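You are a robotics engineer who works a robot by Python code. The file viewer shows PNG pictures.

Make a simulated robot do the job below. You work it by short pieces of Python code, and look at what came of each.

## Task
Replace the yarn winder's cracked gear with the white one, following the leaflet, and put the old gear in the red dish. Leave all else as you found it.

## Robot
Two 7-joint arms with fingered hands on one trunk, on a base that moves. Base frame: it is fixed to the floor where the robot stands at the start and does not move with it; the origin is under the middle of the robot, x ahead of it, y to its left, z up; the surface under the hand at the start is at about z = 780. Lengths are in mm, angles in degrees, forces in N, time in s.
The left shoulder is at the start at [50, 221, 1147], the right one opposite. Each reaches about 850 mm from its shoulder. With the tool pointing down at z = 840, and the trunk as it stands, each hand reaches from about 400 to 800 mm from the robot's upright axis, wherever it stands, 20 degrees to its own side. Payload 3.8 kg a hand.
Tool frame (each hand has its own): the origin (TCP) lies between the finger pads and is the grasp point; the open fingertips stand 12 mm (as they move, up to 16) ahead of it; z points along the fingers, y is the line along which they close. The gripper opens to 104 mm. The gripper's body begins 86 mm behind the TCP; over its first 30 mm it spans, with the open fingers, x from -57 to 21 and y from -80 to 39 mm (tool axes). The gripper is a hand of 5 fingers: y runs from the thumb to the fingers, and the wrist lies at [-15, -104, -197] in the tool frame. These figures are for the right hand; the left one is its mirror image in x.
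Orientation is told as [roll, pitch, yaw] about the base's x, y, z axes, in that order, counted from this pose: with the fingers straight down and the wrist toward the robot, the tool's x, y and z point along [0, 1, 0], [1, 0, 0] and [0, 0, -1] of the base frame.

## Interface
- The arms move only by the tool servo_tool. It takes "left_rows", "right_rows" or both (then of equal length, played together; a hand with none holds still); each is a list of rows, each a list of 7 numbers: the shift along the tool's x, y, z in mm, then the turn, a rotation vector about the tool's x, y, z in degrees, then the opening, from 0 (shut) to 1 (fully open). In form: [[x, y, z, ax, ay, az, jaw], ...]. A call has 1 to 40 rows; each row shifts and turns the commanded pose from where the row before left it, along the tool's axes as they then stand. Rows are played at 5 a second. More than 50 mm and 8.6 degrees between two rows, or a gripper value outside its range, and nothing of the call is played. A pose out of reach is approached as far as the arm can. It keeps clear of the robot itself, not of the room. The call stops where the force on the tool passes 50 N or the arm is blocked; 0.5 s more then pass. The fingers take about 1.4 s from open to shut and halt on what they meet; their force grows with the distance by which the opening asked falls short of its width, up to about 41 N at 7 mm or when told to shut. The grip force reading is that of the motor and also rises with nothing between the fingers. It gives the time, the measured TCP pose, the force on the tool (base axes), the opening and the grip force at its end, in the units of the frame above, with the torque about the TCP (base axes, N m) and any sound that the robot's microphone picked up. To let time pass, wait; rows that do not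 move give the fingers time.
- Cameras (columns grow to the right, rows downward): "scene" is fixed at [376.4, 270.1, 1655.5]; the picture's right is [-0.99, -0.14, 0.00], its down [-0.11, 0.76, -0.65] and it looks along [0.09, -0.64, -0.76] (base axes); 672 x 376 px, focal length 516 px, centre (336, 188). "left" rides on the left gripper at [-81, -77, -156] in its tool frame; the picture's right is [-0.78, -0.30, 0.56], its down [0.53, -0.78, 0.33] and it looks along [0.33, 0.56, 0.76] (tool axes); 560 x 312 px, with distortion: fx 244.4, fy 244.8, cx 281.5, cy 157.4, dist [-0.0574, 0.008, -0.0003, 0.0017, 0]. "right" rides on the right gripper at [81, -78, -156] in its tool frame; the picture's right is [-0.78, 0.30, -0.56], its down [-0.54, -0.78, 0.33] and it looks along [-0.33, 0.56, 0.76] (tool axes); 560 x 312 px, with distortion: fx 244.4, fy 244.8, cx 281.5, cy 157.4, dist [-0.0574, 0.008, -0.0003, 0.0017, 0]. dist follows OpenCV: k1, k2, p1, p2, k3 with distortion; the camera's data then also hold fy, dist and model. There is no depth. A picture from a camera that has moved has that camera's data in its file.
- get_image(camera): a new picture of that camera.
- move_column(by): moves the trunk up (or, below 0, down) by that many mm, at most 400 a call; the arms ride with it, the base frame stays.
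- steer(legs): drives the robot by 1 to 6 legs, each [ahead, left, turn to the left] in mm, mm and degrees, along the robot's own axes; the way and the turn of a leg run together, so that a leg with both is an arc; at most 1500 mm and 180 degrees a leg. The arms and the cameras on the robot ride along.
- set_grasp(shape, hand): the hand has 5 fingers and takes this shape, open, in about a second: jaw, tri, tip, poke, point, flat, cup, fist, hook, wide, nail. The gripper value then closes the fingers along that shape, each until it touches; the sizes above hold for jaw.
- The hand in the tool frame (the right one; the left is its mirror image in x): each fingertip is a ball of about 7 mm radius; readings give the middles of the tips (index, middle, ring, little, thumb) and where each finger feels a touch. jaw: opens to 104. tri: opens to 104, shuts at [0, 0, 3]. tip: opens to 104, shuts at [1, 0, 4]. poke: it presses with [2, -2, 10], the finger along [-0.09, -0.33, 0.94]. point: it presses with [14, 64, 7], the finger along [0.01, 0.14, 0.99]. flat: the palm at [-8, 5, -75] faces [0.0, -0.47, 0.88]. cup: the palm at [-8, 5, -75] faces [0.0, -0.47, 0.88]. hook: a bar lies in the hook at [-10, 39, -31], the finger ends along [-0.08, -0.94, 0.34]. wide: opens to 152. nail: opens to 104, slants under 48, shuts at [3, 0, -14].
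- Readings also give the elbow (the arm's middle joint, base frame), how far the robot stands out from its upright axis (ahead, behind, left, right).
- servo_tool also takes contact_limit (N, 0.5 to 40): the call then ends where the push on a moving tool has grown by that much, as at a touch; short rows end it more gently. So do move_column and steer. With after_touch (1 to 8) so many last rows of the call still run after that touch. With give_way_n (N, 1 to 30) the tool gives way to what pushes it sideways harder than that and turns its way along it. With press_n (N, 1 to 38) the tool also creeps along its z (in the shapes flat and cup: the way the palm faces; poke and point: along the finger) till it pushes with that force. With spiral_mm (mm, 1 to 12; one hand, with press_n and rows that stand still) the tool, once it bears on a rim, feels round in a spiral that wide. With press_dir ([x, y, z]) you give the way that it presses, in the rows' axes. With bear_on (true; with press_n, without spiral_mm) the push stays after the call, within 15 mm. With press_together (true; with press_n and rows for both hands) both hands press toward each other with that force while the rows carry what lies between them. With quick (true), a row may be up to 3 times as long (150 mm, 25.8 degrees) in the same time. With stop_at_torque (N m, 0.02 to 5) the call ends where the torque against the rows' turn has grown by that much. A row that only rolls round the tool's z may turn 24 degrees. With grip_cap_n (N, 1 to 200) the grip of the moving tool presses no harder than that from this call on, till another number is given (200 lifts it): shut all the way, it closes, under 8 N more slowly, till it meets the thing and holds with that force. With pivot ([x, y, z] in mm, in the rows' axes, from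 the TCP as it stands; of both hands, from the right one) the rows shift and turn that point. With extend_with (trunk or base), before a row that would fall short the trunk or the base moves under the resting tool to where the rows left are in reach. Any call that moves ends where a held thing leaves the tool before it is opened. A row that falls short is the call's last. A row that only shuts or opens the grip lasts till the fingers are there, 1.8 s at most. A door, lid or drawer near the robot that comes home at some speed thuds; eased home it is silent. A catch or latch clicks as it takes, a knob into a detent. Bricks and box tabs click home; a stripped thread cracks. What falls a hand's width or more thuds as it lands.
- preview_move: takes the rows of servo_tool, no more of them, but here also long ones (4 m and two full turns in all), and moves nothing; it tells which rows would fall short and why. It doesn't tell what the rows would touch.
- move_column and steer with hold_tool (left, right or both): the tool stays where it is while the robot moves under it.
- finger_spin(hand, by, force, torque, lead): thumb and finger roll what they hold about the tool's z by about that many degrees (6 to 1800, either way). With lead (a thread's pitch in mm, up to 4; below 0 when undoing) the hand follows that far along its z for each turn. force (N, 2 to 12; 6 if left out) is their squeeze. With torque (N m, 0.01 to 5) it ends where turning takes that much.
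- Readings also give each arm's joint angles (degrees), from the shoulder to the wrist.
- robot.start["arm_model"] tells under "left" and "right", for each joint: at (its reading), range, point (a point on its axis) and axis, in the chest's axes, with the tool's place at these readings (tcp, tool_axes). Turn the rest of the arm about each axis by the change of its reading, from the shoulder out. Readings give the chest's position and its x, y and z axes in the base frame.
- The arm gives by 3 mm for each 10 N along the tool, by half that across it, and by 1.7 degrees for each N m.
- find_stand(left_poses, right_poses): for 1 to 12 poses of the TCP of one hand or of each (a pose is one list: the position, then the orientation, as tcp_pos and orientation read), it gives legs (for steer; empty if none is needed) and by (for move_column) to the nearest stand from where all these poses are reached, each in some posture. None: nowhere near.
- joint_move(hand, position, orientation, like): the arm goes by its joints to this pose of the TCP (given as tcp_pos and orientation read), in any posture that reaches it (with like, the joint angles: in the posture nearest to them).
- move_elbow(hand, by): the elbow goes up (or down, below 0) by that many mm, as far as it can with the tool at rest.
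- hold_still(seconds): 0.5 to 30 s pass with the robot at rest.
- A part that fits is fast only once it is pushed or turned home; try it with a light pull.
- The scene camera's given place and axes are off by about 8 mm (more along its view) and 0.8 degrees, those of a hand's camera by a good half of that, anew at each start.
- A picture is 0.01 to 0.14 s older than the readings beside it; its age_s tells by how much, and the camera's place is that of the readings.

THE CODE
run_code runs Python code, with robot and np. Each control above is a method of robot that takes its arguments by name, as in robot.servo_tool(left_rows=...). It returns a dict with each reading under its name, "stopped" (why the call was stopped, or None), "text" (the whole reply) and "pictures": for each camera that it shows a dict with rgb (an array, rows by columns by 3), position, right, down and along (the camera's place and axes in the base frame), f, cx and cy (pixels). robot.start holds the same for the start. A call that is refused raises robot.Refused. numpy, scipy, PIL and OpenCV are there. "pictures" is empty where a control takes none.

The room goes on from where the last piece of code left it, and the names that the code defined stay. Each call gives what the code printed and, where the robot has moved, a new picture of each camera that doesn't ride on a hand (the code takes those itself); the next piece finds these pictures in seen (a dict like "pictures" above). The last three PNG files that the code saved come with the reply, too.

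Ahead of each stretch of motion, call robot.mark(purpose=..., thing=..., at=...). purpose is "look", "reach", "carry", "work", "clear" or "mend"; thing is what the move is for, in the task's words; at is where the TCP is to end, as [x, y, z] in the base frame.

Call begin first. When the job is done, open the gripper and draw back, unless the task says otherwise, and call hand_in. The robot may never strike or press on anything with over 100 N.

Request:
begin()

```text
The code runs in /workdir/runs/start0.
time: 0.0
left_tcp_pos: [546.5, -61.6, 1097.7]
left_orientation: [0.0, 0.0, 0.0]
left_ft_force: [0.0, -0.1, 0.7]
left_moment: [0.04, 0.02, 0.01]
left_gripper_width: 103.9
left_finger_force: 0.1
left_shape: jaw
left_fingertips: [[-6.7, 58.1, 2.7], [10.7, 59.7, 4.7], [27.5, 59.4, 0.5], [43.5, 57.0, -18.2], [0.5, -58.5, 2.2]]
left_joint angles: [80.8, -4.1, -43.4, 85.6, 23.0, -113.6, 48.8]
left_elbow: [333.5, 181.5, 1079.6]
right_tcp_pos: [368.9, -487.8, 1027.8]
right_orientation: [0.0, 0.0, 0.0]
right_ft_force: [-0.6, 0.5, 0.5]
right_moment: [-0.03, 0.0, 0.0]
right_gripper_width: 103.5
right_finger_force: 0.1
right_shape: jaw
right_fingertips: [[6.2, 57.5, 2.8], [-11.6, 58.3, 4.2], [-28.0, 59.2, -0.5], [-43.4, 56.5, -19.0], [0.6, -58.9, 2.3]]
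right_joint angles: [-2.2, 52.6, 53.5, 119.9, 68.5, -101.7, -1.7]
right_elbow: [39.1, -465.1, 987.7]
trunk travel left (down, up): [-225.0, 231.0]
robot x, y, heading: [-0.3, -0.3, 0.1]
stands out: [621.0, 316.0, 301.0, 552.0]
chest position: [10.7, -0.7, 1151.9]
chest axes: [[0.99, 0.0, -0.1411], [0.0, 1.0, 0.0001], [0.1411, -0.0001, 0.99]]
at 0 s; pictures: scene
```

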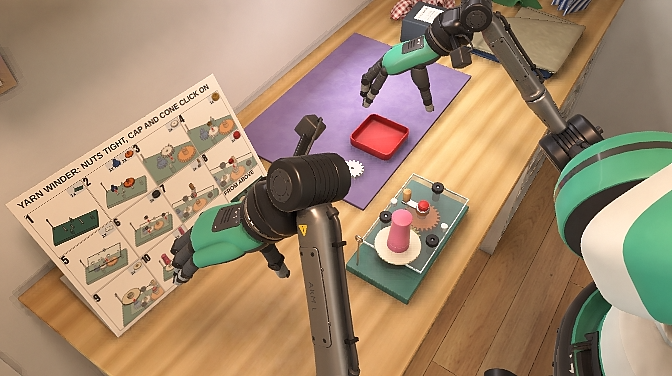

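```python
from PIL import Image
import numpy as np, cv2, os
print(robot.start.keys())
def save(p,name,scale=2,crop=None):
    a=p['rgb']
    if crop: a=a[crop[1]:crop[3],crop[0]:crop[2]]
    im=Image.fromarray(a).resize((int(a.shape[1]*scale),int(a.shape[0]*scale)),Image.LANCZOS)
    im.save(name)
P={}
for c in ['scene','left','right']:
    r=robot.get_image(camera=c)
    P[c]=r['pictures'][c]
    print({k:v for k,v in P[c].items() if k!='rgb'})
save(P['scene'],'s.png',2.5)
save(P['left'],'l.png',2.5)
save(P['right'],'r.png',2.5)
print(robot.start['arm_model'])
```

```text
dict_keys(['stopped', 'text', 'time', 'left_tcp_pos', 'left_orientation', 'left_ft_force', 'left_moment', 'left_gripper_width', 'left_finger_force', 'left_shape', 'left_fingertips', 'left_joint angles', 'left_elbow', 'right_tcp_pos', 'right_orientation', 'right_ft_force', 'right_moment', 'right_gripper_width', 'right_finger_force', 'right_shape', 'right_fingertips', 'right_joint angles', 'right_elbow', 'trunk travel left (down, up)', 'robot x, y, heading', 'stands out', 'chest position', 'chest axes', 'pictures', 'arm_model'])
{'position': array([ 376.4,  270.1, 1655.5]), 'right': array([-0.9895, -0.1444,  0.    ]), 'down': array([-0.1103,  0.7561, -0.6451]), 'along': array([ 0.0931, -0.6384, -0.7641]), 'f': 516.5, 'cx': 336.0, 'cy': 188.0, 'age_s': 0.061}
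{'position': array([ 467.5, -143.6, 1253.7]), 'right': array([-0.2963, -0.7762, -0.5565]), 'down': array([-0.7771,  0.5347, -0.3321]), 'along': array([ 0.5553,  0.334 , -0.7616]), 'f': 244.4, 'cx': 281.5, 'cy': 157.4, 'fy': 244.8, 'dist': array([-0.0574,  0.008 , -0.0003,  0.0017,  0.    ]), 'model': 'radial', 'age_s': 0.048}
{'position': array([ 289.4, -408.7, 1185.1]), 'right': array([ 0.2974, -0.7746,  0.5582]), 'down': array([-0.775 , -0.5373, -0.3327]), 'along': array([ 0.5576, -0.3336, -0.7601]), 'f': 244.4, 'cx': 281.5, 'cy': 157.4, 'fy': 244.8, 'dist': array([-0.0574,  0.008 , -0.0003,  0.0017,  0.    ]), 'model': 'radial', 'age_s': 0.032}
{'left': {'at': [80.79, -4.14, -43.4, 85.59, 23.02, -113.64, 48.77], 'range': [[-66.0, 170.0], [-23.0, 147.0], [-147.0, 147.0], [2.0, 144.0], [-164.0, 164.0], [-115.0, 115.0], [-172.0, 172.0]], 'point': [[39.7, 152.2, 0.2], [39.7, 221.3, 0.2], [126.0, 214.9, -13.8], [329.2, 179.9, -24.9], [373.1, 107.1, 43.4], [404.9, -46.6, 201.9], [443.8, -46.5, 163.1]], 'axis': [[0.0, -1.0, 0.0001], [0.1598, 0.0001, 0.9872], [-0.9846, 0.0722, 0.1594], [-0.1616, -0.7248, -0.6698], [-0.1427, 0.6887, -0.7108], [-0.5305, -0.6595, -0.5325], [-0.7082, -0.0003, 0.706]], 'slides': [False, False, False, False, False, False, False], 'tcp': [536.1, -61.5, 21.3], 'tool_axes': [[-0.0006, 1.0, -0.0001], [0.9901, 0.0006, 0.1407], [0.1407, 0.0, -0.9901]]}, 'right': {'at': [-2.2, 52.57, 53.53, 119.87, 68.51, -101.65, -1.66], 'range': [[-66.0, 170.0], [-23.0, 147.0], [-147.0, 147.0], [2.0, 144.0], [-164.0, 164.0], [-115.0, 115.0], [-172.0, 172.0]], 'point': [[39.7, -151.9, 0.3], [39.7, -220.9, 0.3], [37.7, -290.5, -52.9], [51.2, -467.3, -158.9], [117.2, -497.8, -77.6], [239.4, -504.2, 108.9], [278.4, -504.1, 70.0]], 'axis': [[0.0, -1.0, 0.0001], [-0.9993, 0.0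, 0.0381], [-0.0232, -0.7941, -0.6073], [-0.7856, -0.3612, 0.5024], [0.5477, -0.0283, 0.8362], [-0.0199, -0.9996, -0.0208], [0.7085, 0.0006, -0.7057]], 'slides': [False, False, False, False, False, False, False], 'tcp': [370.6, -489.0, -71.7], 'tool_axes': [[-0.0006, 1.0, 0.0002], [0.99, 0.0005, 0.1412], [0.1412, 0.0003, -0.99]]}}
at 0 s; pictures: s.png, l.png, r.png
```

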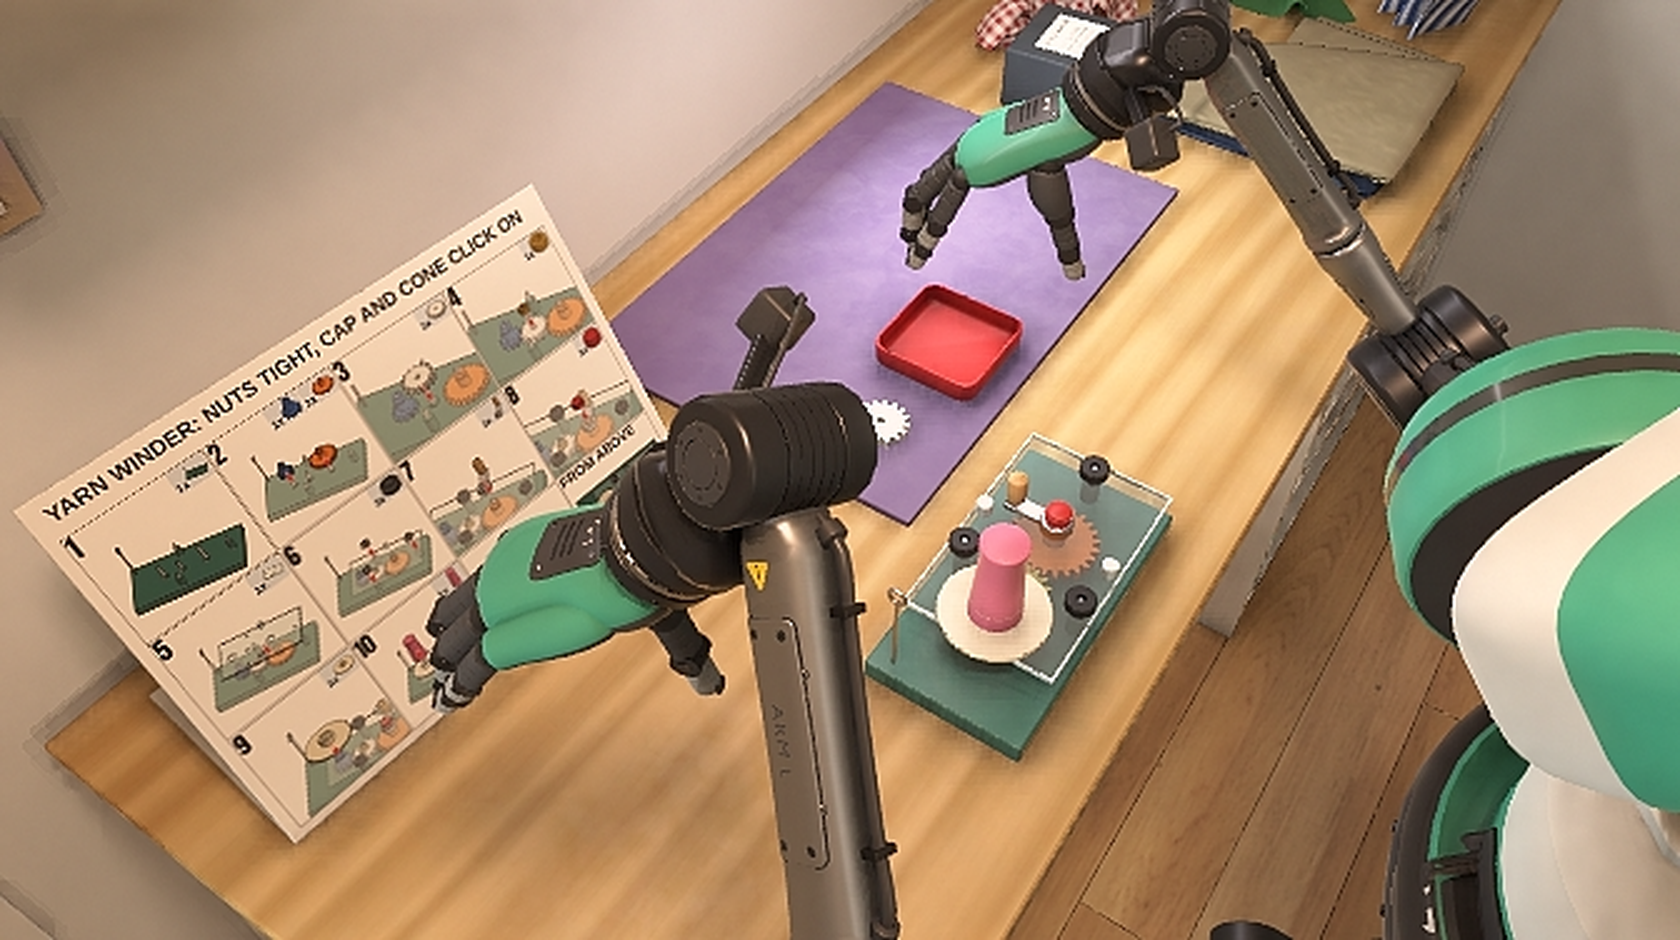

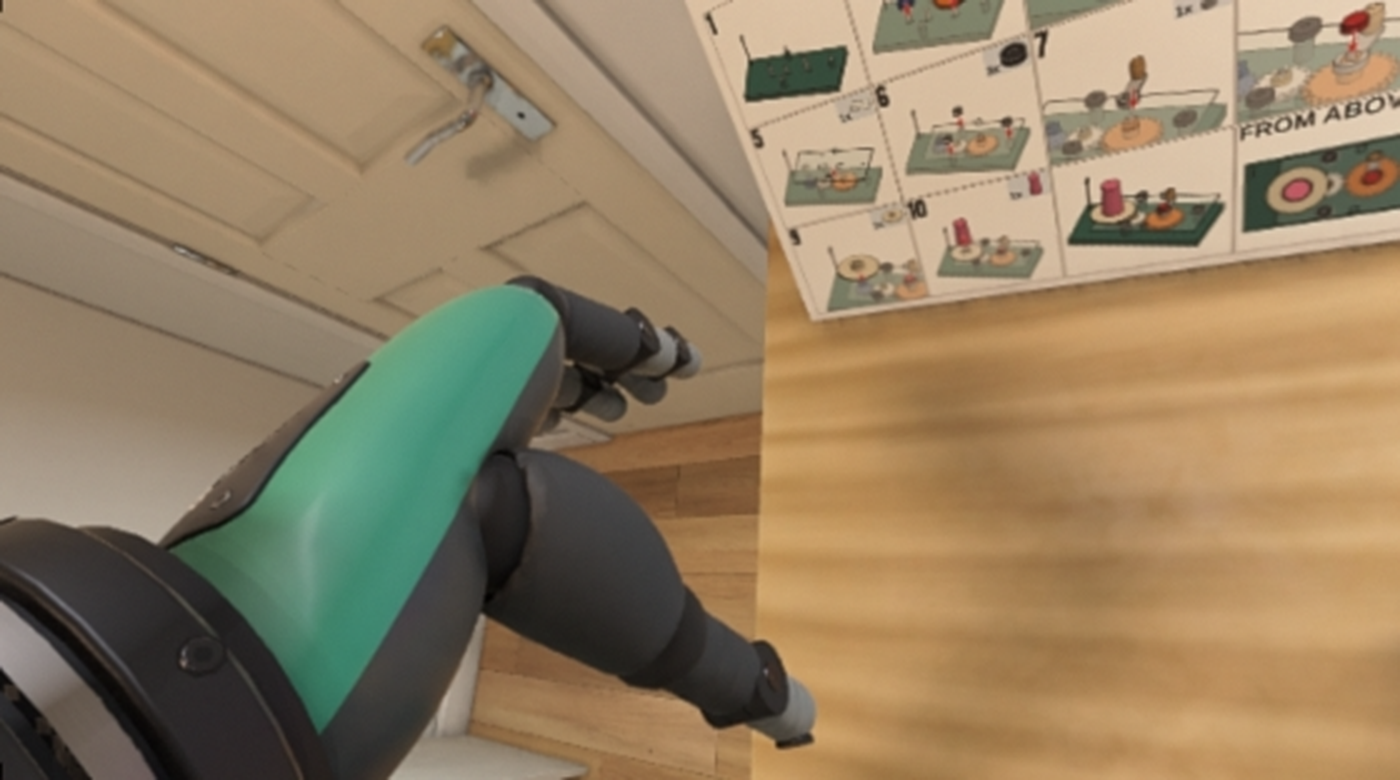

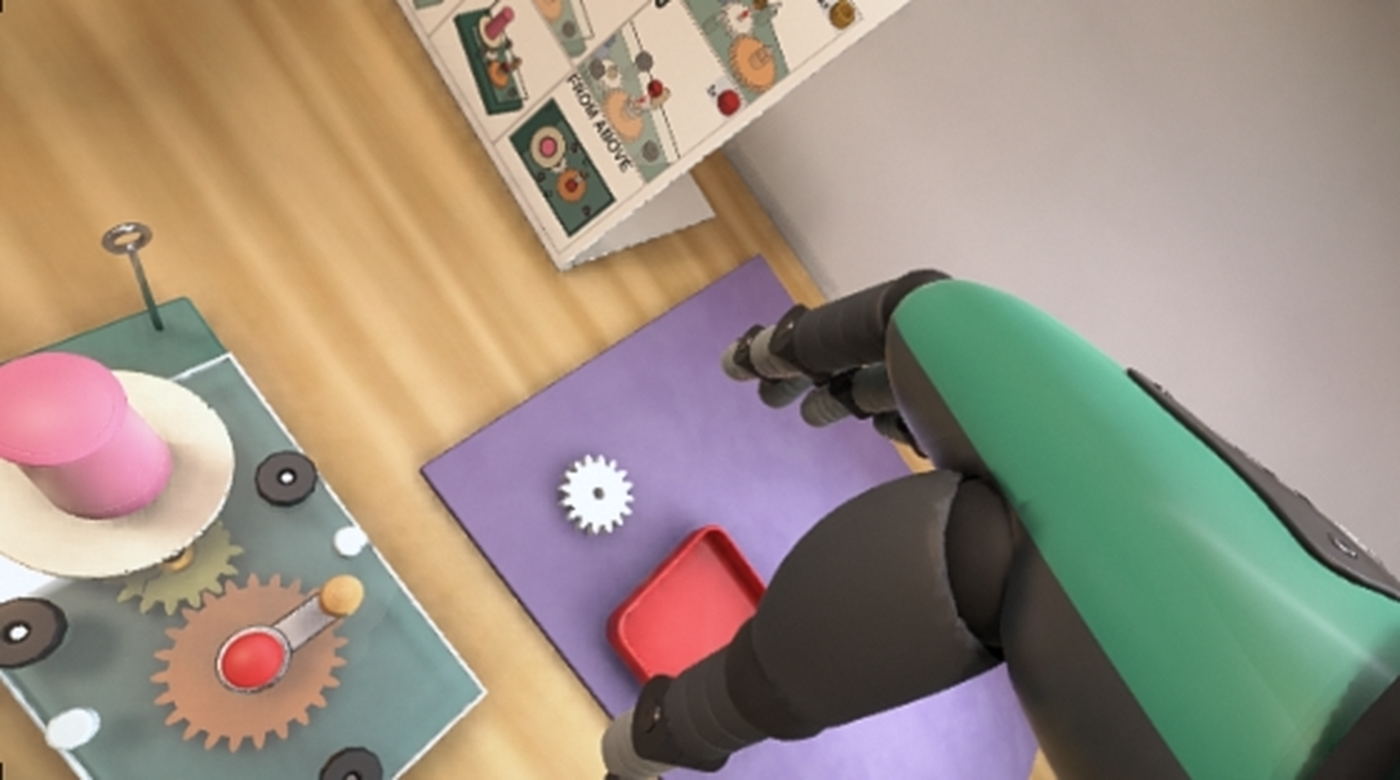

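```python
def avg(cam,n=8):
    ps=[robot.get_image(camera=cam)['pictures'][cam] for i in range(n)]
    p=dict(ps[-1]); p['rgb']=np.mean([q['rgb'].astype(float) for q in ps],0).round().astype(np.uint8)
    return p
P0={c:avg(c) for c in ['scene','left','right']}
# rectified leaflet
def warp(p,src,W,H,name):
    M=cv2.getPerspectiveTransform(np.float32([[0,0],[W,0],[W,H],[0,H]]),np.float32(src))
    o=cv2.warpPerspective(p['rgb'],M,(W,H),flags=cv2.INTER_LANCZOS4|cv2.WARP_INVERSE_MAP)
    Image.fromarray(o).save(name)
warp(P0['scene'],np.array([[14,512],[532,184],[700,480],[297,842]])/2.5-0.3,1600,1130,'leaf.png')
save(P0['scene'],'s.png',8,(335,160,485,310))
save(P0['left'],'l.png',5.5,(270,0,560,140))
```

```text
at 0 s; pictures: leaf.png, s.png, l.png
```

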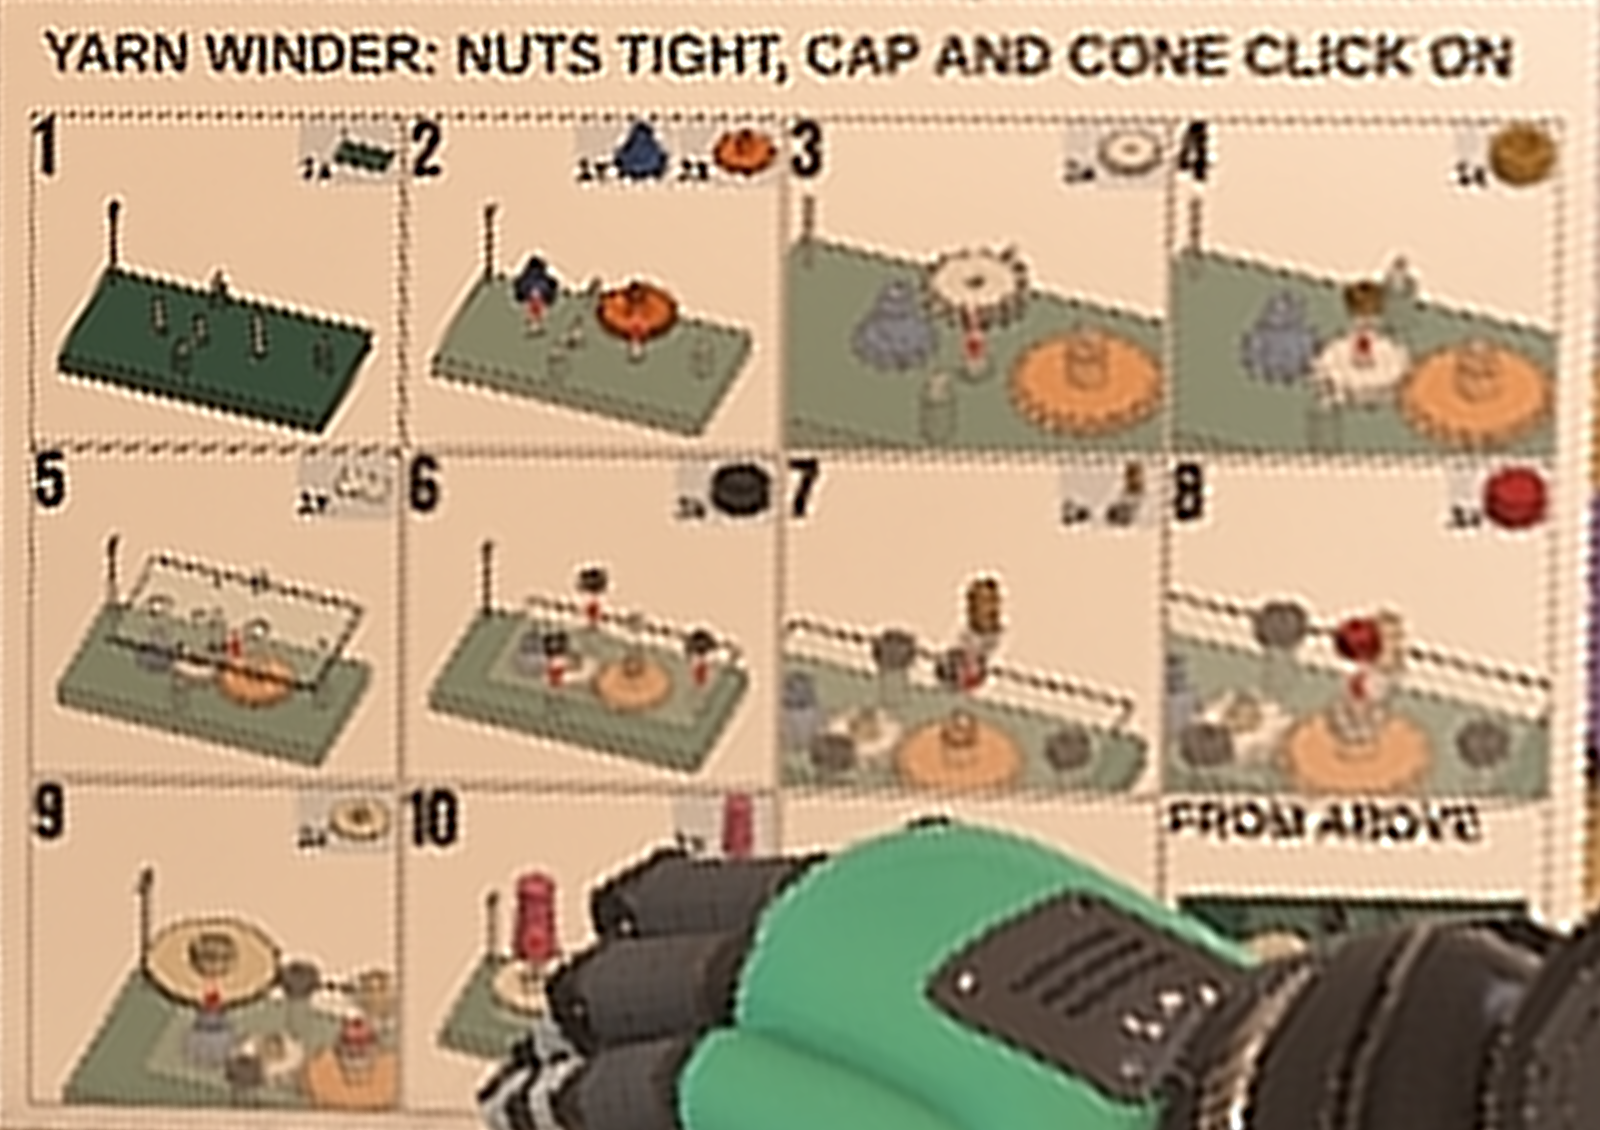

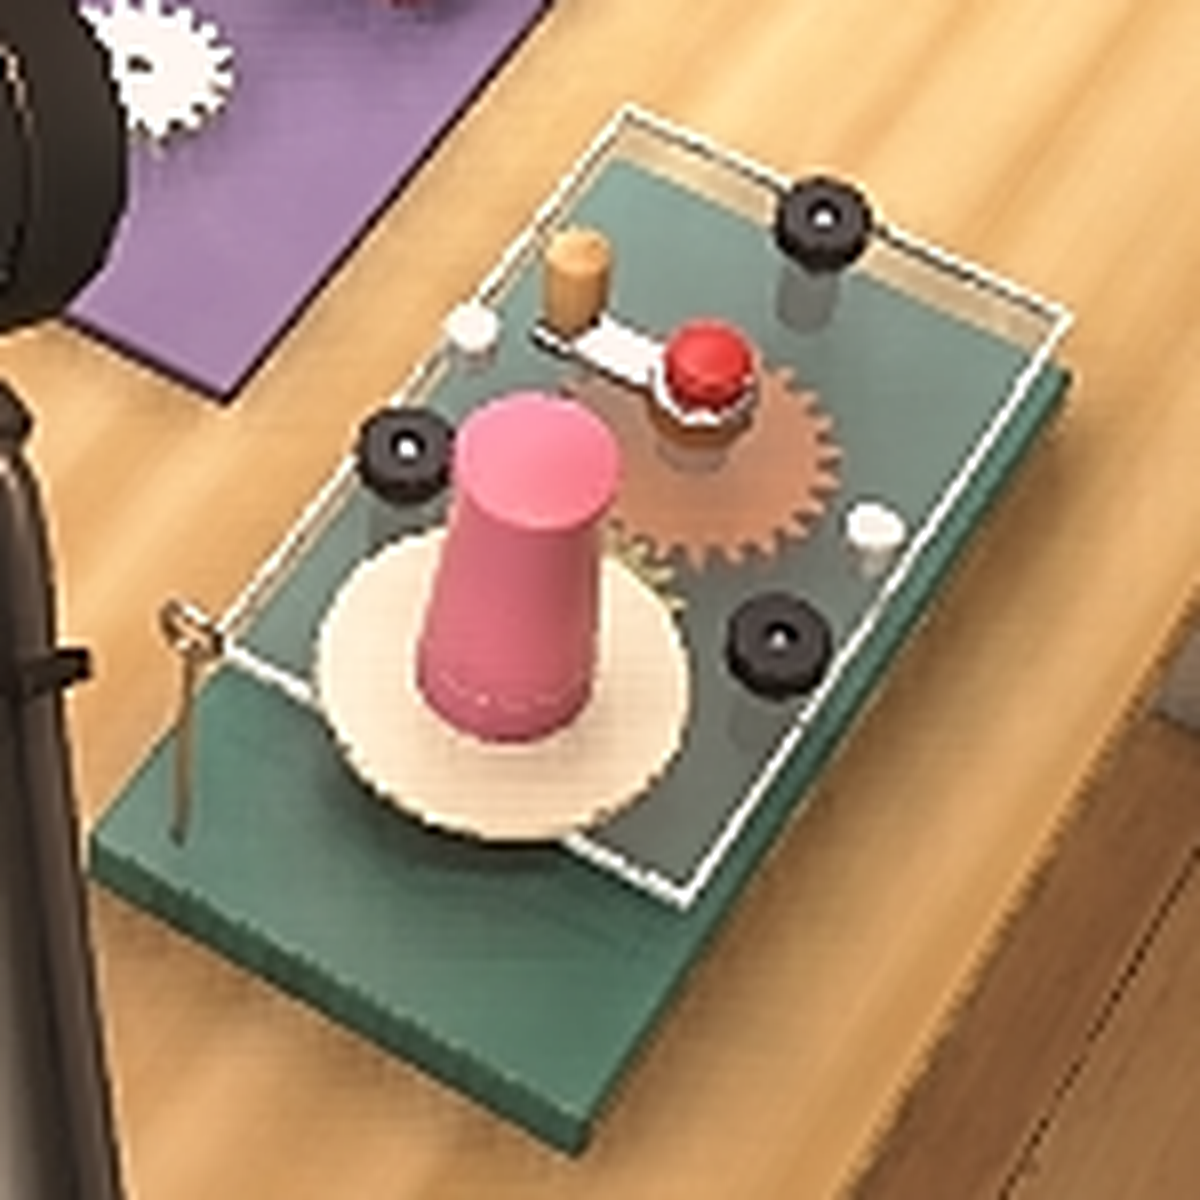

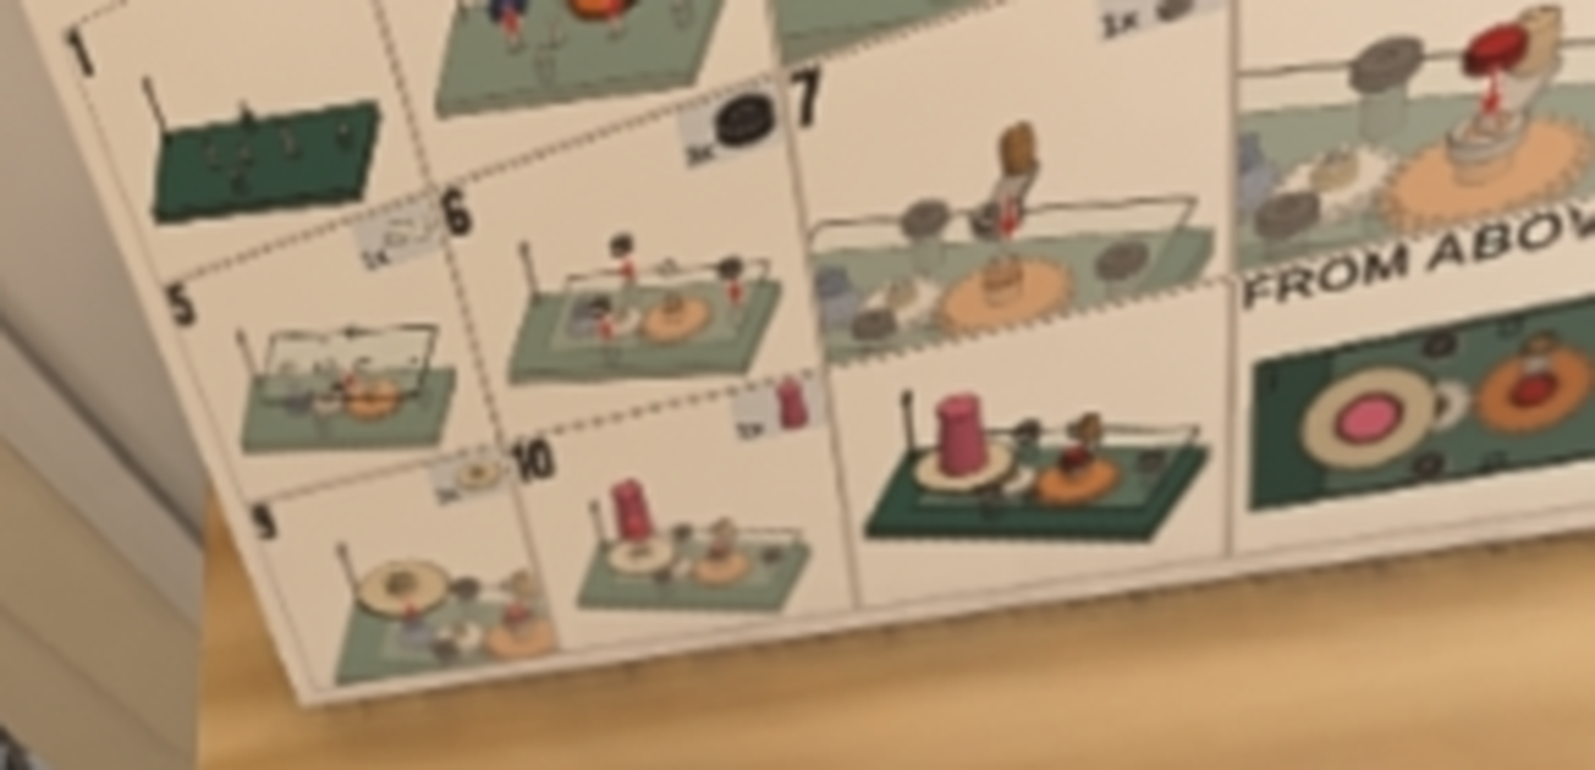

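```python
from PIL import ImageDraw
def grid(p,name,crop,scale,step=10,marks=None):
    a=p['rgb'][crop[1]:crop[3],crop[0]:crop[2]]
    im=Image.fromarray(a).resize((int(a.shape[1]*scale),int(a.shape[0]*scale)),Image.BICUBIC)
    d=ImageDraw.Draw(im)
    for u in range((crop[0]//step+1)*step,crop[2],step):
        x=(u-crop[0]+0.5)*scale; d.line([x,0,x,8],fill=(255,255,0)); d.text((x+2,8),str(u),fill=(0,0,255))
    for v in range((crop[1]//step+1)*step,crop[3],step):
        y=(v-crop[1]+0.5)*scale; d.line([0,y,8,y],fill=(255,255,0)); d.text((10,y-5),str(v),fill=(0,0,255))
    if marks is not None:
        for m in marks:
            x=(m[0]-crop[0]+0.5)*scale; y=(m[1]-crop[1]+0.5)*scale
            d.line([x-4,y,x+4,y],fill=(0,255,0)); d.line([x,y-4,x,y+4],fill=(0,255,0))
    im.save(name)
grid(P0['right'],'r.png',(0,80,200,312),6)
grid(P0['right'],'r2.png',(160,0,380,280),5)
```

```text
at 0 s; pictures: r.png, r2.png
```

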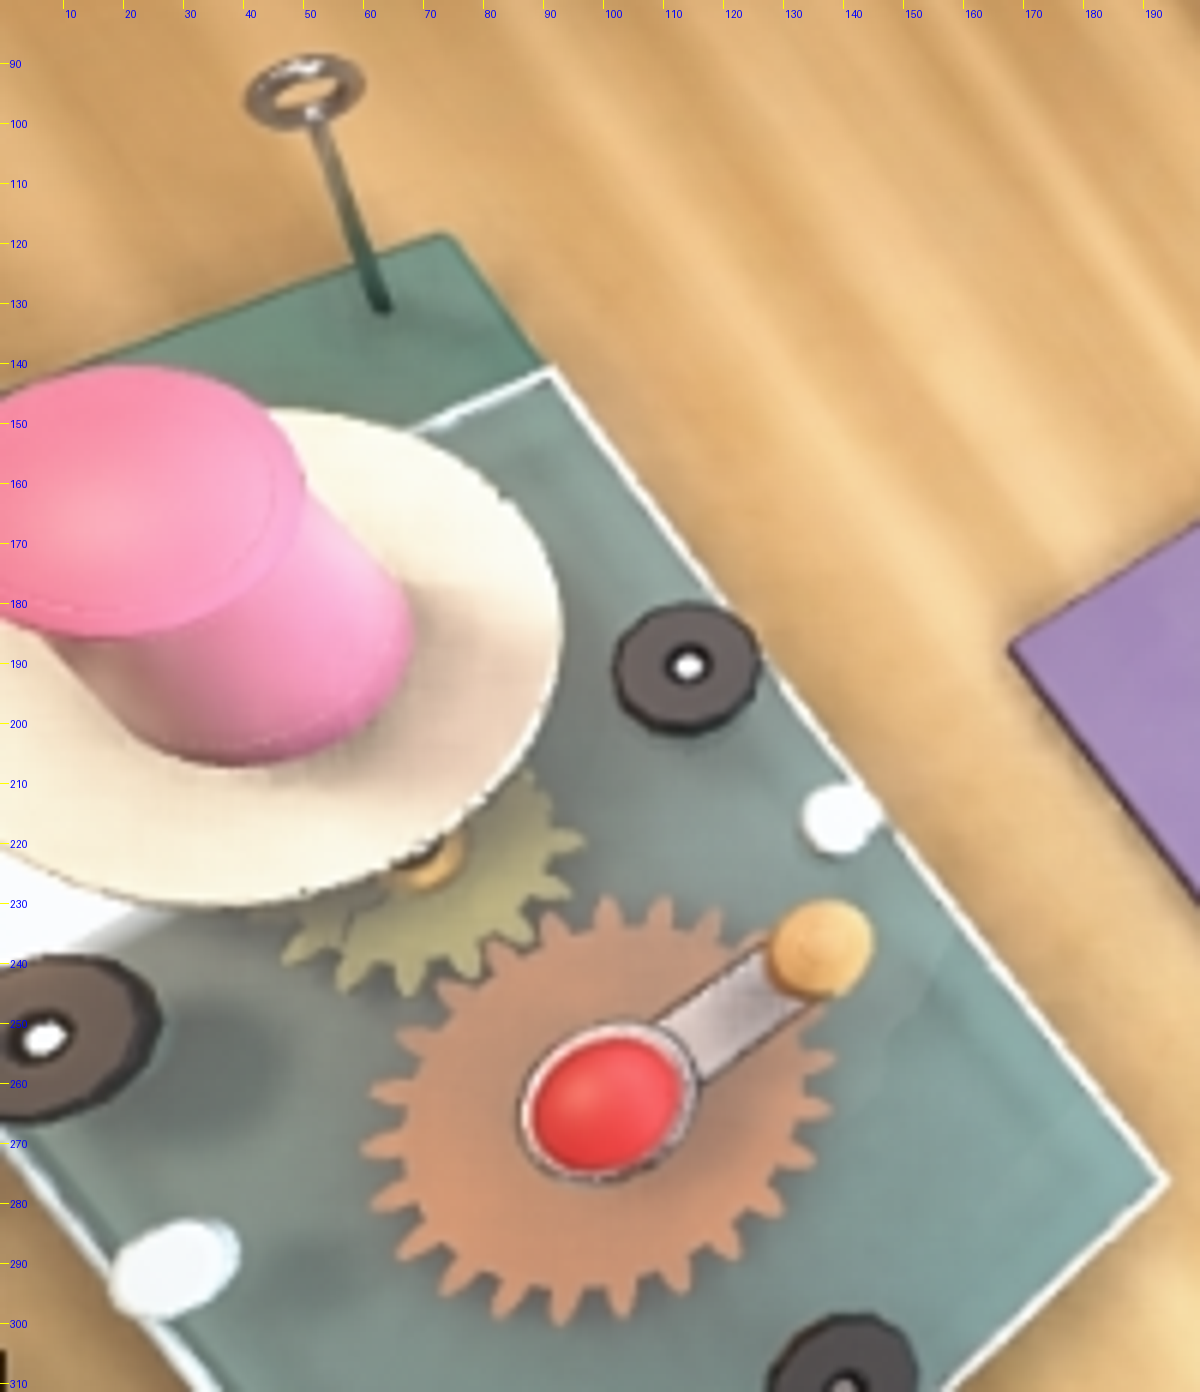

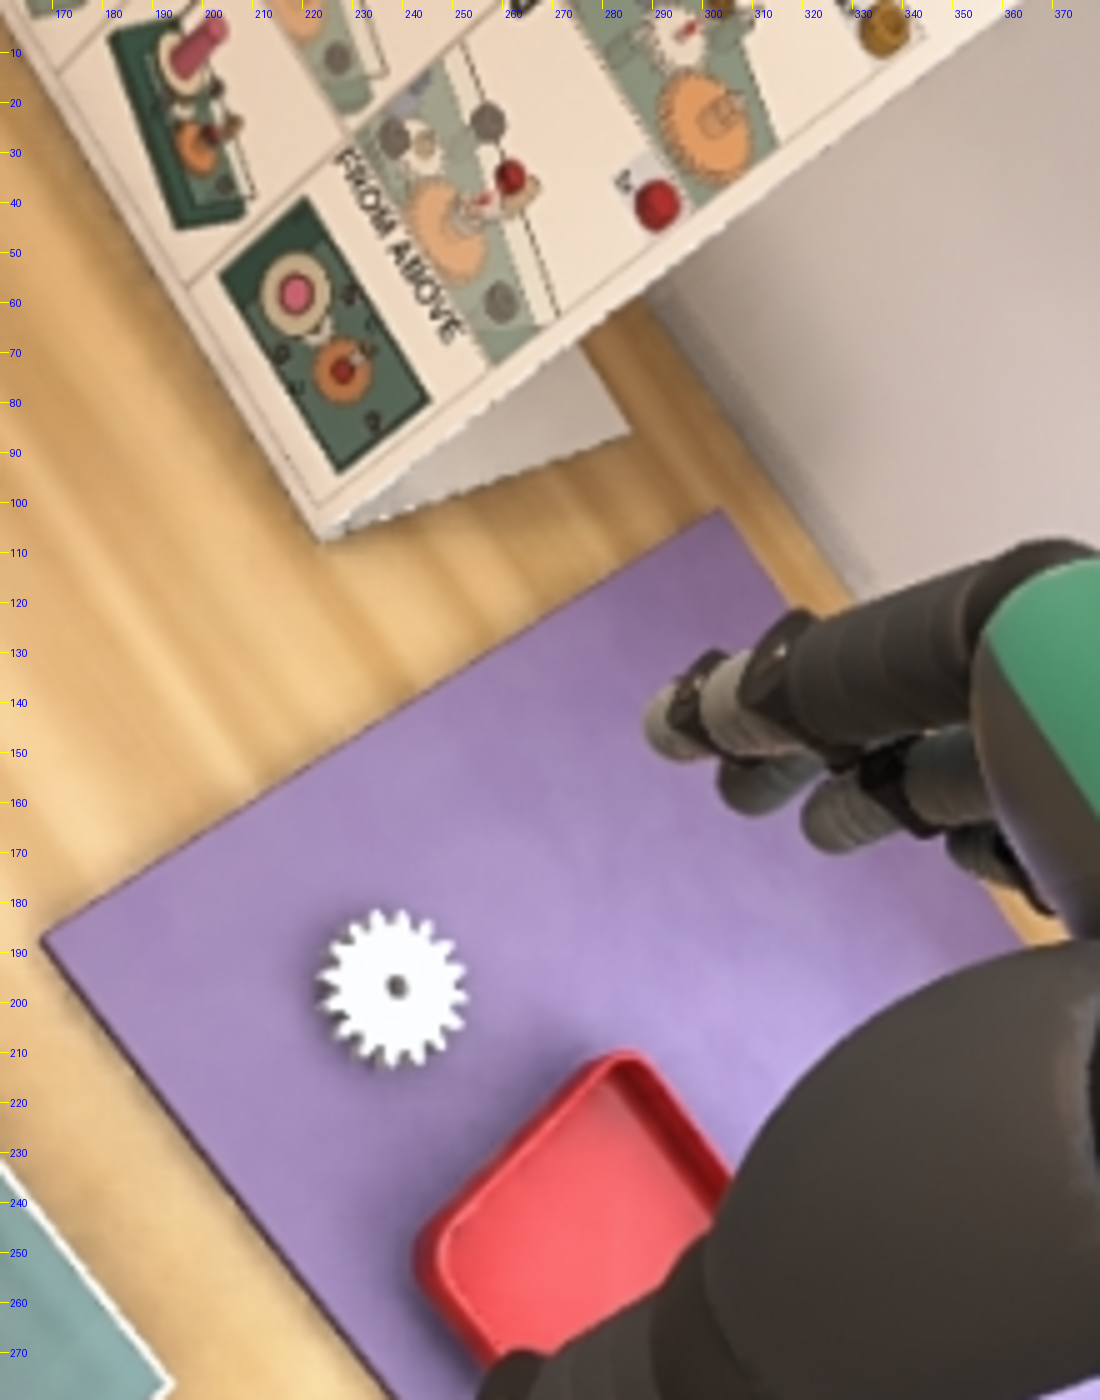

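```python
from scipy.spatial.transform import Rotation as Rot
from scipy.optimize import least_squares
np.set_printoptions(precision=1,suppress=True,linewidth=160)
def camR(p):
    M=np.array([p['right'],p['down'],p['along']],float)
    U,S,Vt=np.linalg.svd(M); return U@Vt
def camK(p): return np.array([[p['f'],0,p['cx']],[0,p.get('fy',p['f']),p['cy']],[0,0,1]],float)
def ray(p,uv):
    n=cv2.undistortPoints(np.array([[uv]],float),camK(p),np.array(p.get('dist',np.zeros(5)),float))[0,0]
    d=camR(p).T@np.array([n[0],n[1],1]); return np.array(p['position'],float),d/np.linalg.norm(d)
def onz(p,uv,z):
    o,d=ray(p,uv); return o+d*(z-o[2])/d[2]
def proj(p,X):
    X=np.atleast_2d(np.array(X,float)); Y=(X-p['position'])@camR(p).T
    return cv2.projectPoints(Y.reshape(-1,1,3),np.zeros(3),np.zeros(3),camK(p),np.array(p.get('dist',np.zeros(5)),float))[0][:,0,:]
def tri(obs):
    A=np.zeros((3,3));b=np.zeros(3);rs=[ray(p,uv) for p,uv in obs]
    for o,d in rs:
        M=np.eye(3)-np.outer(d,d);A+=M;b+=M@o
    X=np.linalg.solve(A,b)
    return X,[np.linalg.norm(np.cross(X-o,d)) for o,d in rs]
sc=lambda x,y:(335+x/8-0.5,160+y/8-0.5)
C0={'nutA':(sc(407,448),(114.2,190.3)),'nutB':(sc(779,639),(6.8,252.3)),'nutC':(sc(823,217),(140.3,310.5)),
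'knob1':(sc(471,326),(139.5,215.8)),'knob2':(sc(875,525),(27.8,291)),'crank':(sc(578,253),(136.5,237.2)),'cap':(sc(709,355),(100,263.5)),
'cone':(sc(537,460),(17,162)),'cov1':(sc(628,108),(193.6,276)),'cov2':(sc(218,645),(91.5,141.2)),'mat':(sc(228,398),(167.8,187.5)),
'wg':(sc(140,66),(238.8,196.7)),'guide':(sc(178,838),(63,130.5)),'basec':(sc(92,835),(73.5,118.3)),'ring':(sc(192,628),(50.3,94.7)),
'leafc':((669/2.5,434/2.5),(224,107.5)),'matc2':((612/2.5,321/2.5),(303.5,101))}
for k,(a,b) in C0.items():
    X,e=tri([(P0['scene'],a),(P0['right'],b)]); print(k,X,np.array(e))
for k,uv,z in [('cov3',sc(1070,318),828),('cov4',sc(685,903),828),('b2',sc(578,1125),797),('b3',sc(1072,372),797),('b4',sc(618,157),797),('dish',(948/2.5,340/2.5),800),('edge1',(1020/2.5,936/2.5),780),('edge2',(1375/2.5,320/2.5),780),('tc',(46/2.5,747/2.5),780),('mat3',(1178/2.5,188/2.5),782),('mat4',(888/2.5,83/2.5),782),('leafL',(297/2.5,842/2.5),780)]:
    print(k,onz(P0['scene'],uv,z))
```

```text
nutA [ 365.4 -367.3  822.1] [3.5 3.5]
nutB [ 267.  -321.3  825.5] [7.6 7.6]
nutC [ 258.8 -470.3  811.6] [6. 6.]
knob1 [ 352.1 -410.5  820.5] [3.6 3.6]
knob2 [ 244.2 -358.8  826.7] [7.9 7.9]
crank [ 326.5 -420.9  842.1] [4.4 4.4]
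cap [ 288.9 -402.6  830.3] [6.3 6.3]
cone [ 334.  -301.3  909.3] [6.4 6.4]
cov1 [ 314.4 -518.5  792.5] [2.8 2.8]
cov2 [ 407.3 -306.4  814.3] [2.4 2.4]
mat [ 417.  -422.7  763.9] [1. 1.]
wg [ 458.6 -535.5  773.1] [2.9 2.9]
guide [ 409.8 -264.7  790.2] [4.1 4.1]
basec [ 431.3 -262.5  790.3] [3.5 3.5]
ring [ 409.4 -263.6  881.1] [4. 4.]
leafc [ 614.3 -437.7  805.6] [23.8 23.8]
matc2 [ 710.1 -562.5  835.9] [0.4 0.4]
cov3 [ 203.4 -430.6  828. ]
cov4 [ 294.5 -242.3  828. ]
b2 [ 313.4 -199.   797. ]
b3 [ 196.8 -438.3  797. ]
b4 [ 319.3 -496.6  797. ]
dish [ 402.7 -618.9  800. ]
edge1 [302.1 -68.6 780. ]
edge2 [  -9.9 -728.5  780. ]
tc [1034.1 -105.7  780. ]
mat3 [ 177.6 -909.1  782. ]
mat4 [  513.2 -1061.9   782. ]
leafL [816.4 -61.5 780. ]
at 0 s; pictures: none, as the robot has not moved
```

```python
R0=np.array([[0,1,0],[1,0,0],[0,0,-1]],float).T  # columns tool x,y,z
def Rori(o): return Rot.from_euler('xyz',o,degrees=True).as_matrix()@R0
def oriR(R): return Rot.from_matrix(R@R0.T).as_euler('xyz',degrees=True)
def pose(r,h): return np.array(r[h+'_tcp_pos'],float),Rori(r[h+'_orientation'])
r=robot.get_image(camera='scene')
print(r['text'])
st=robot.start
def tips(r,h):
    p,R=pose(r,h); return p+np.array(r[h+'_fingertips'])@R.T
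m=np.vstack([proj(P0['scene'],tips(st,'left')),proj(P0['scene'],tips(st,'right'))])
grid(P0['scene'],'a.png',(160,230,310,300),10,marks=m)
grid(P0['scene'],'b.png',(345,55,455,125),12,marks=m)
grid(P0['right'],'c.png',(225,110,385,312),7,marks=proj(P0['right'],tips(st,'right')))
print(m)
```

```text
taken
[[198.7 250.5]
 [193.5 262.6]
 [188.7 272.3]
 [182.8 276. ]
 [286.2 266.3]
 [367.6  98.7]
 [368.1  93.1]
 [368.6  85.7]
 [371.4  72.9]
 [430.3 102.4]]
at 0 s; pictures: a.png, b.png, c.png
```

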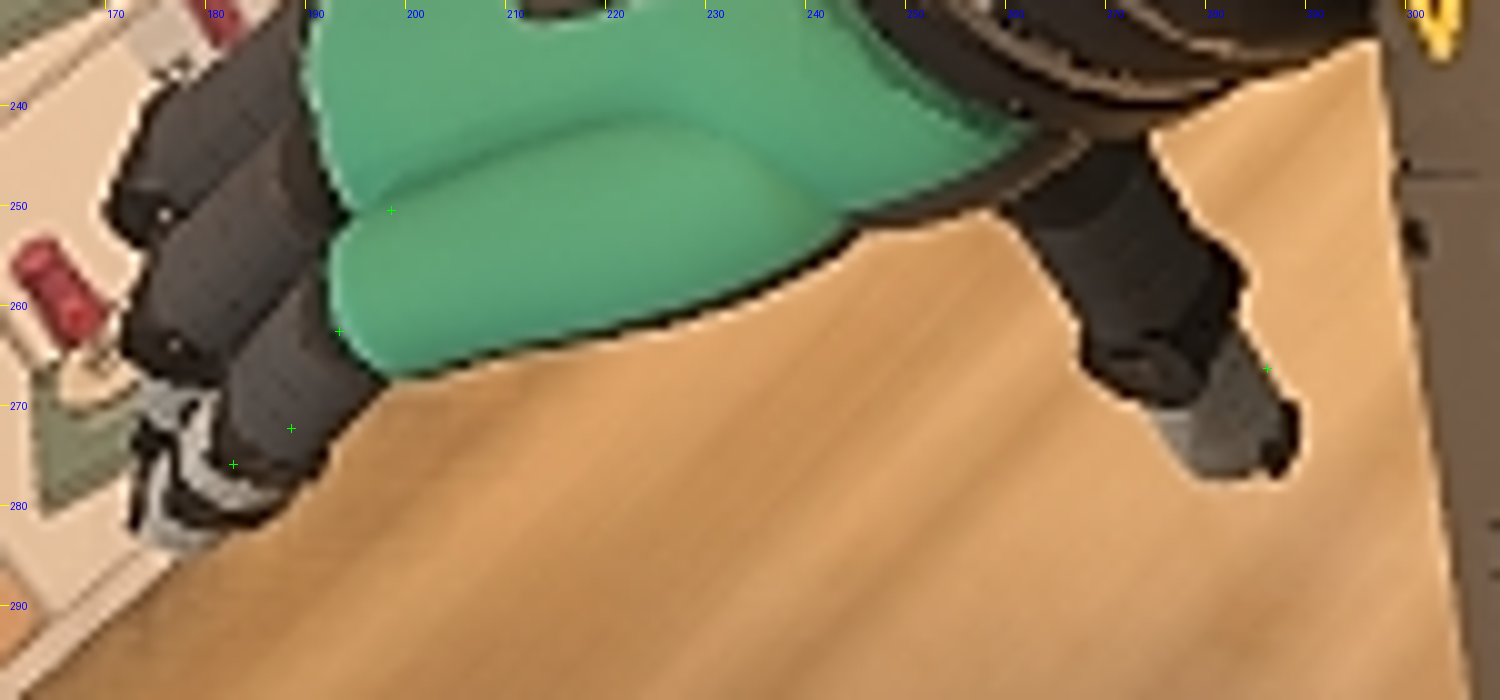

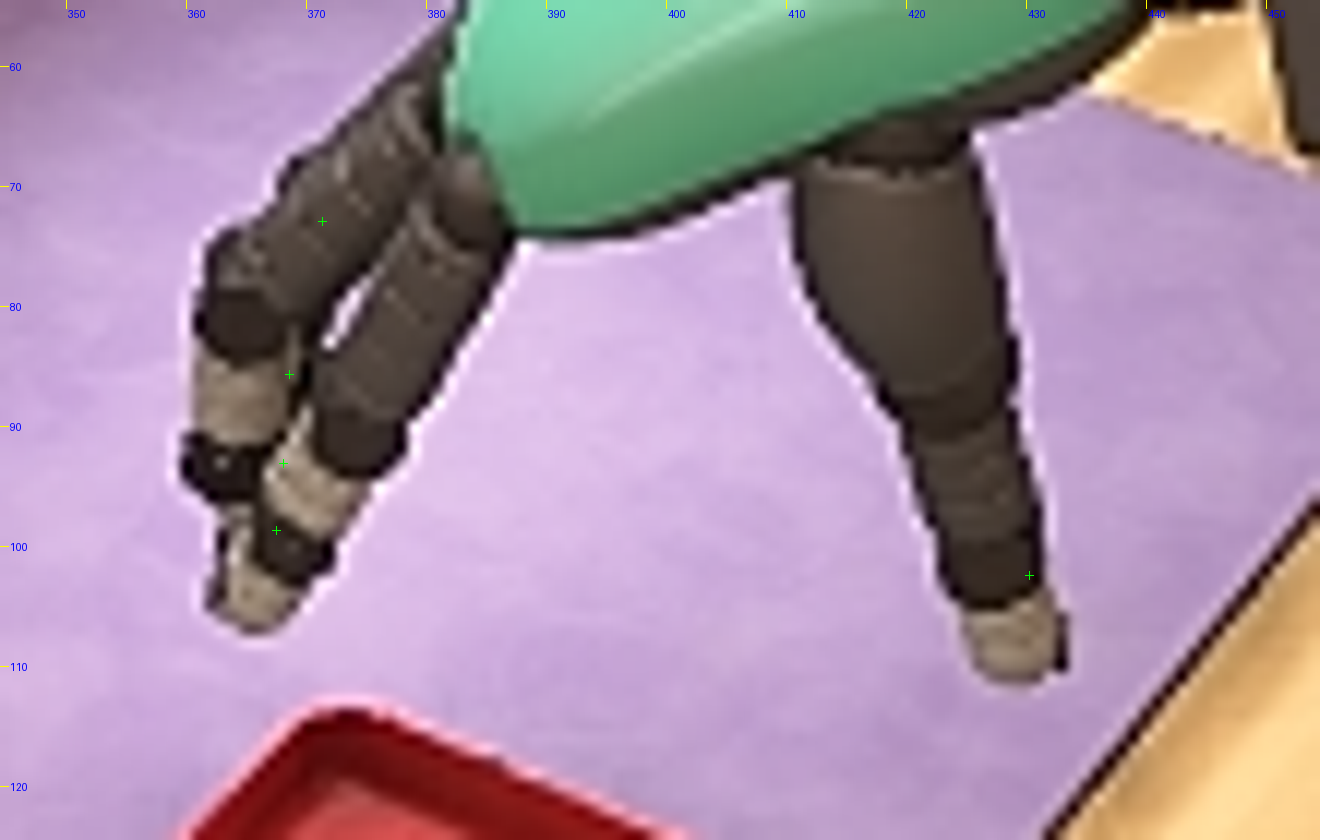

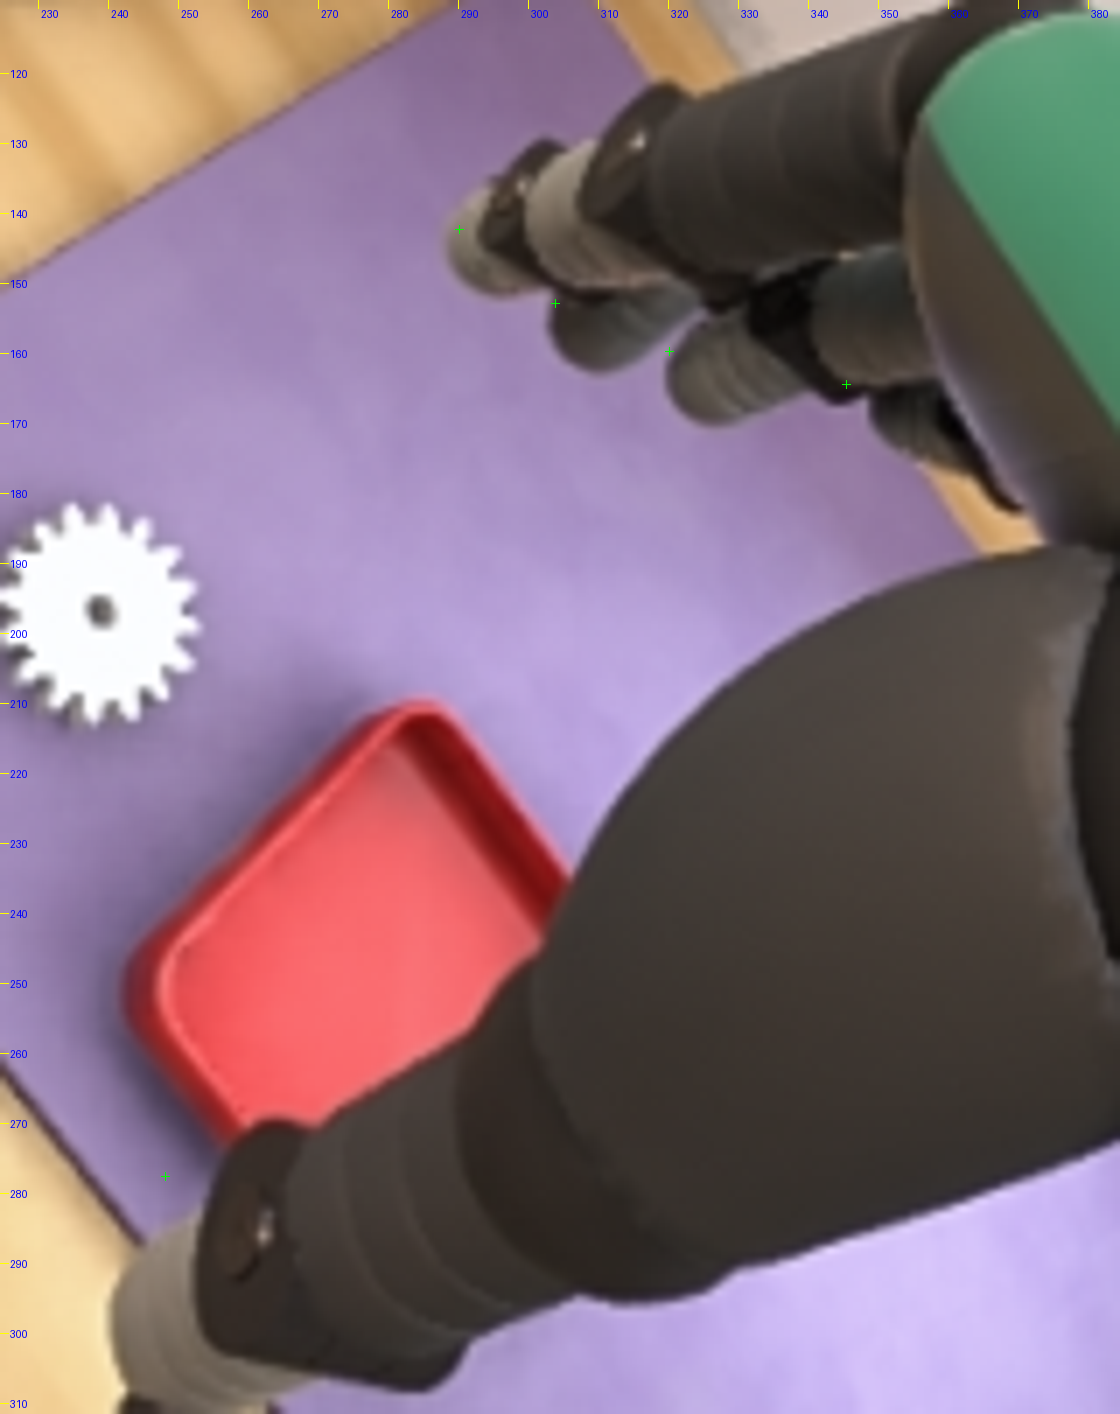

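```python
r0=robot.hold_still(seconds=0.5)
print(r0['text'])
for h in ['left','right']:
    p,R=pose(r0,h); q=robot.get_image(camera=h)['pictures'][h]
    print(h,R.T@(q['position']-p), np.round(camR(q)@R,4).tolist(), q['position'])
grid(P0['left'],'c.png',(200,110,345,312),7,marks=proj(P0['left'],tips(r0,'left')))
print(proj(P0['left'],tips(r0,'left')))
grid(P0['right'],'d.png',(230,270,300,312),16,step=5,marks=proj(P0['right'],tips(r0,'right')))
```

```text
time: 0.5
left_tcp_pos: [546.4, -61.7, 1097.7]
left_orientation: [0.0, 0.0, 0.0]
left_ft_force: [-0.1, 0.5, -0.2]
left_mean force: [0.25, -0.23, -0.07]
left_moment: [0.01, 0.01, -0.01]
left_gripper_width: 103.9
left_finger_force: 0.1
left_shape: jaw
left_fingertips: [[-6.7, 58.1, 2.7], [10.7, 59.7, 4.7], [27.5, 59.4, 0.5], [43.5, 57.0, -18.2], [0.5, -58.5, 2.2]]
left_joint angles: [80.8, -4.1, -43.4, 85.6, 23.0, -113.6, 48.8]
left_elbow: [333.5, 181.5, 1079.6]
right_tcp_pos: [368.9, -487.9, 1027.8]
right_orientation: [0.0, 0.0, 0.0]
right_ft_force: [-0.7, -0.2, 0.5]
right_mean force: [-0.06, 0.19, -0.16]
right_moment: [0.03, -0.01, -0.01]
right_gripper_width: 103.5
right_finger_force: 0.1
right_shape: jaw
right_fingertips: [[6.2, 57.5, 2.8], [-11.6, 58.3, 4.2], [-28.0, 59.2, -0.5], [-43.4, 56.5, -19.0], [0.6, -58.9, 2.3]]
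right_joint angles: [-2.2, 52.6, 53.5, 119.9, 68.5, -101.6, -1.7]
right_elbow: [39.1, -465.1, 987.7]
trunk travel left (down, up): [-225.0, 231.0]
robot x, y, heading: [-0.3, -0.3, 0.1]
stands out: [621.0, 316.0, 301.0, 552.0]
chest position: [10.7, -0.7, 1151.9]
chest axes: [[0.99, 0.0, -0.141], [0.0, 1.0, 0.0001], [0.141, -0.0001, 0.99]]
left [ -81.9  -78.9 -156. ] [[-0.7762, -0.2964, 0.5564], [0.5347, -0.7771, 0.332], [0.3339, 0.5552, 0.7617]] [ 467.5 -143.6 1253.7]
right [  79.2  -79.5 -157.3] [[-0.7746, 0.2973, -0.5583], [-0.5373, -0.775, 0.3327], [-0.3337, 0.5576, 0.76]] [ 289.4 -408.7 1185.1]
[[269.8 142.5]
 [256.6 152.3]
 [240.8 160.5]
 [214.9 165.3]
 [308.9 279.6]]
at 1 s; pictures: scene, c.png, d.png
```

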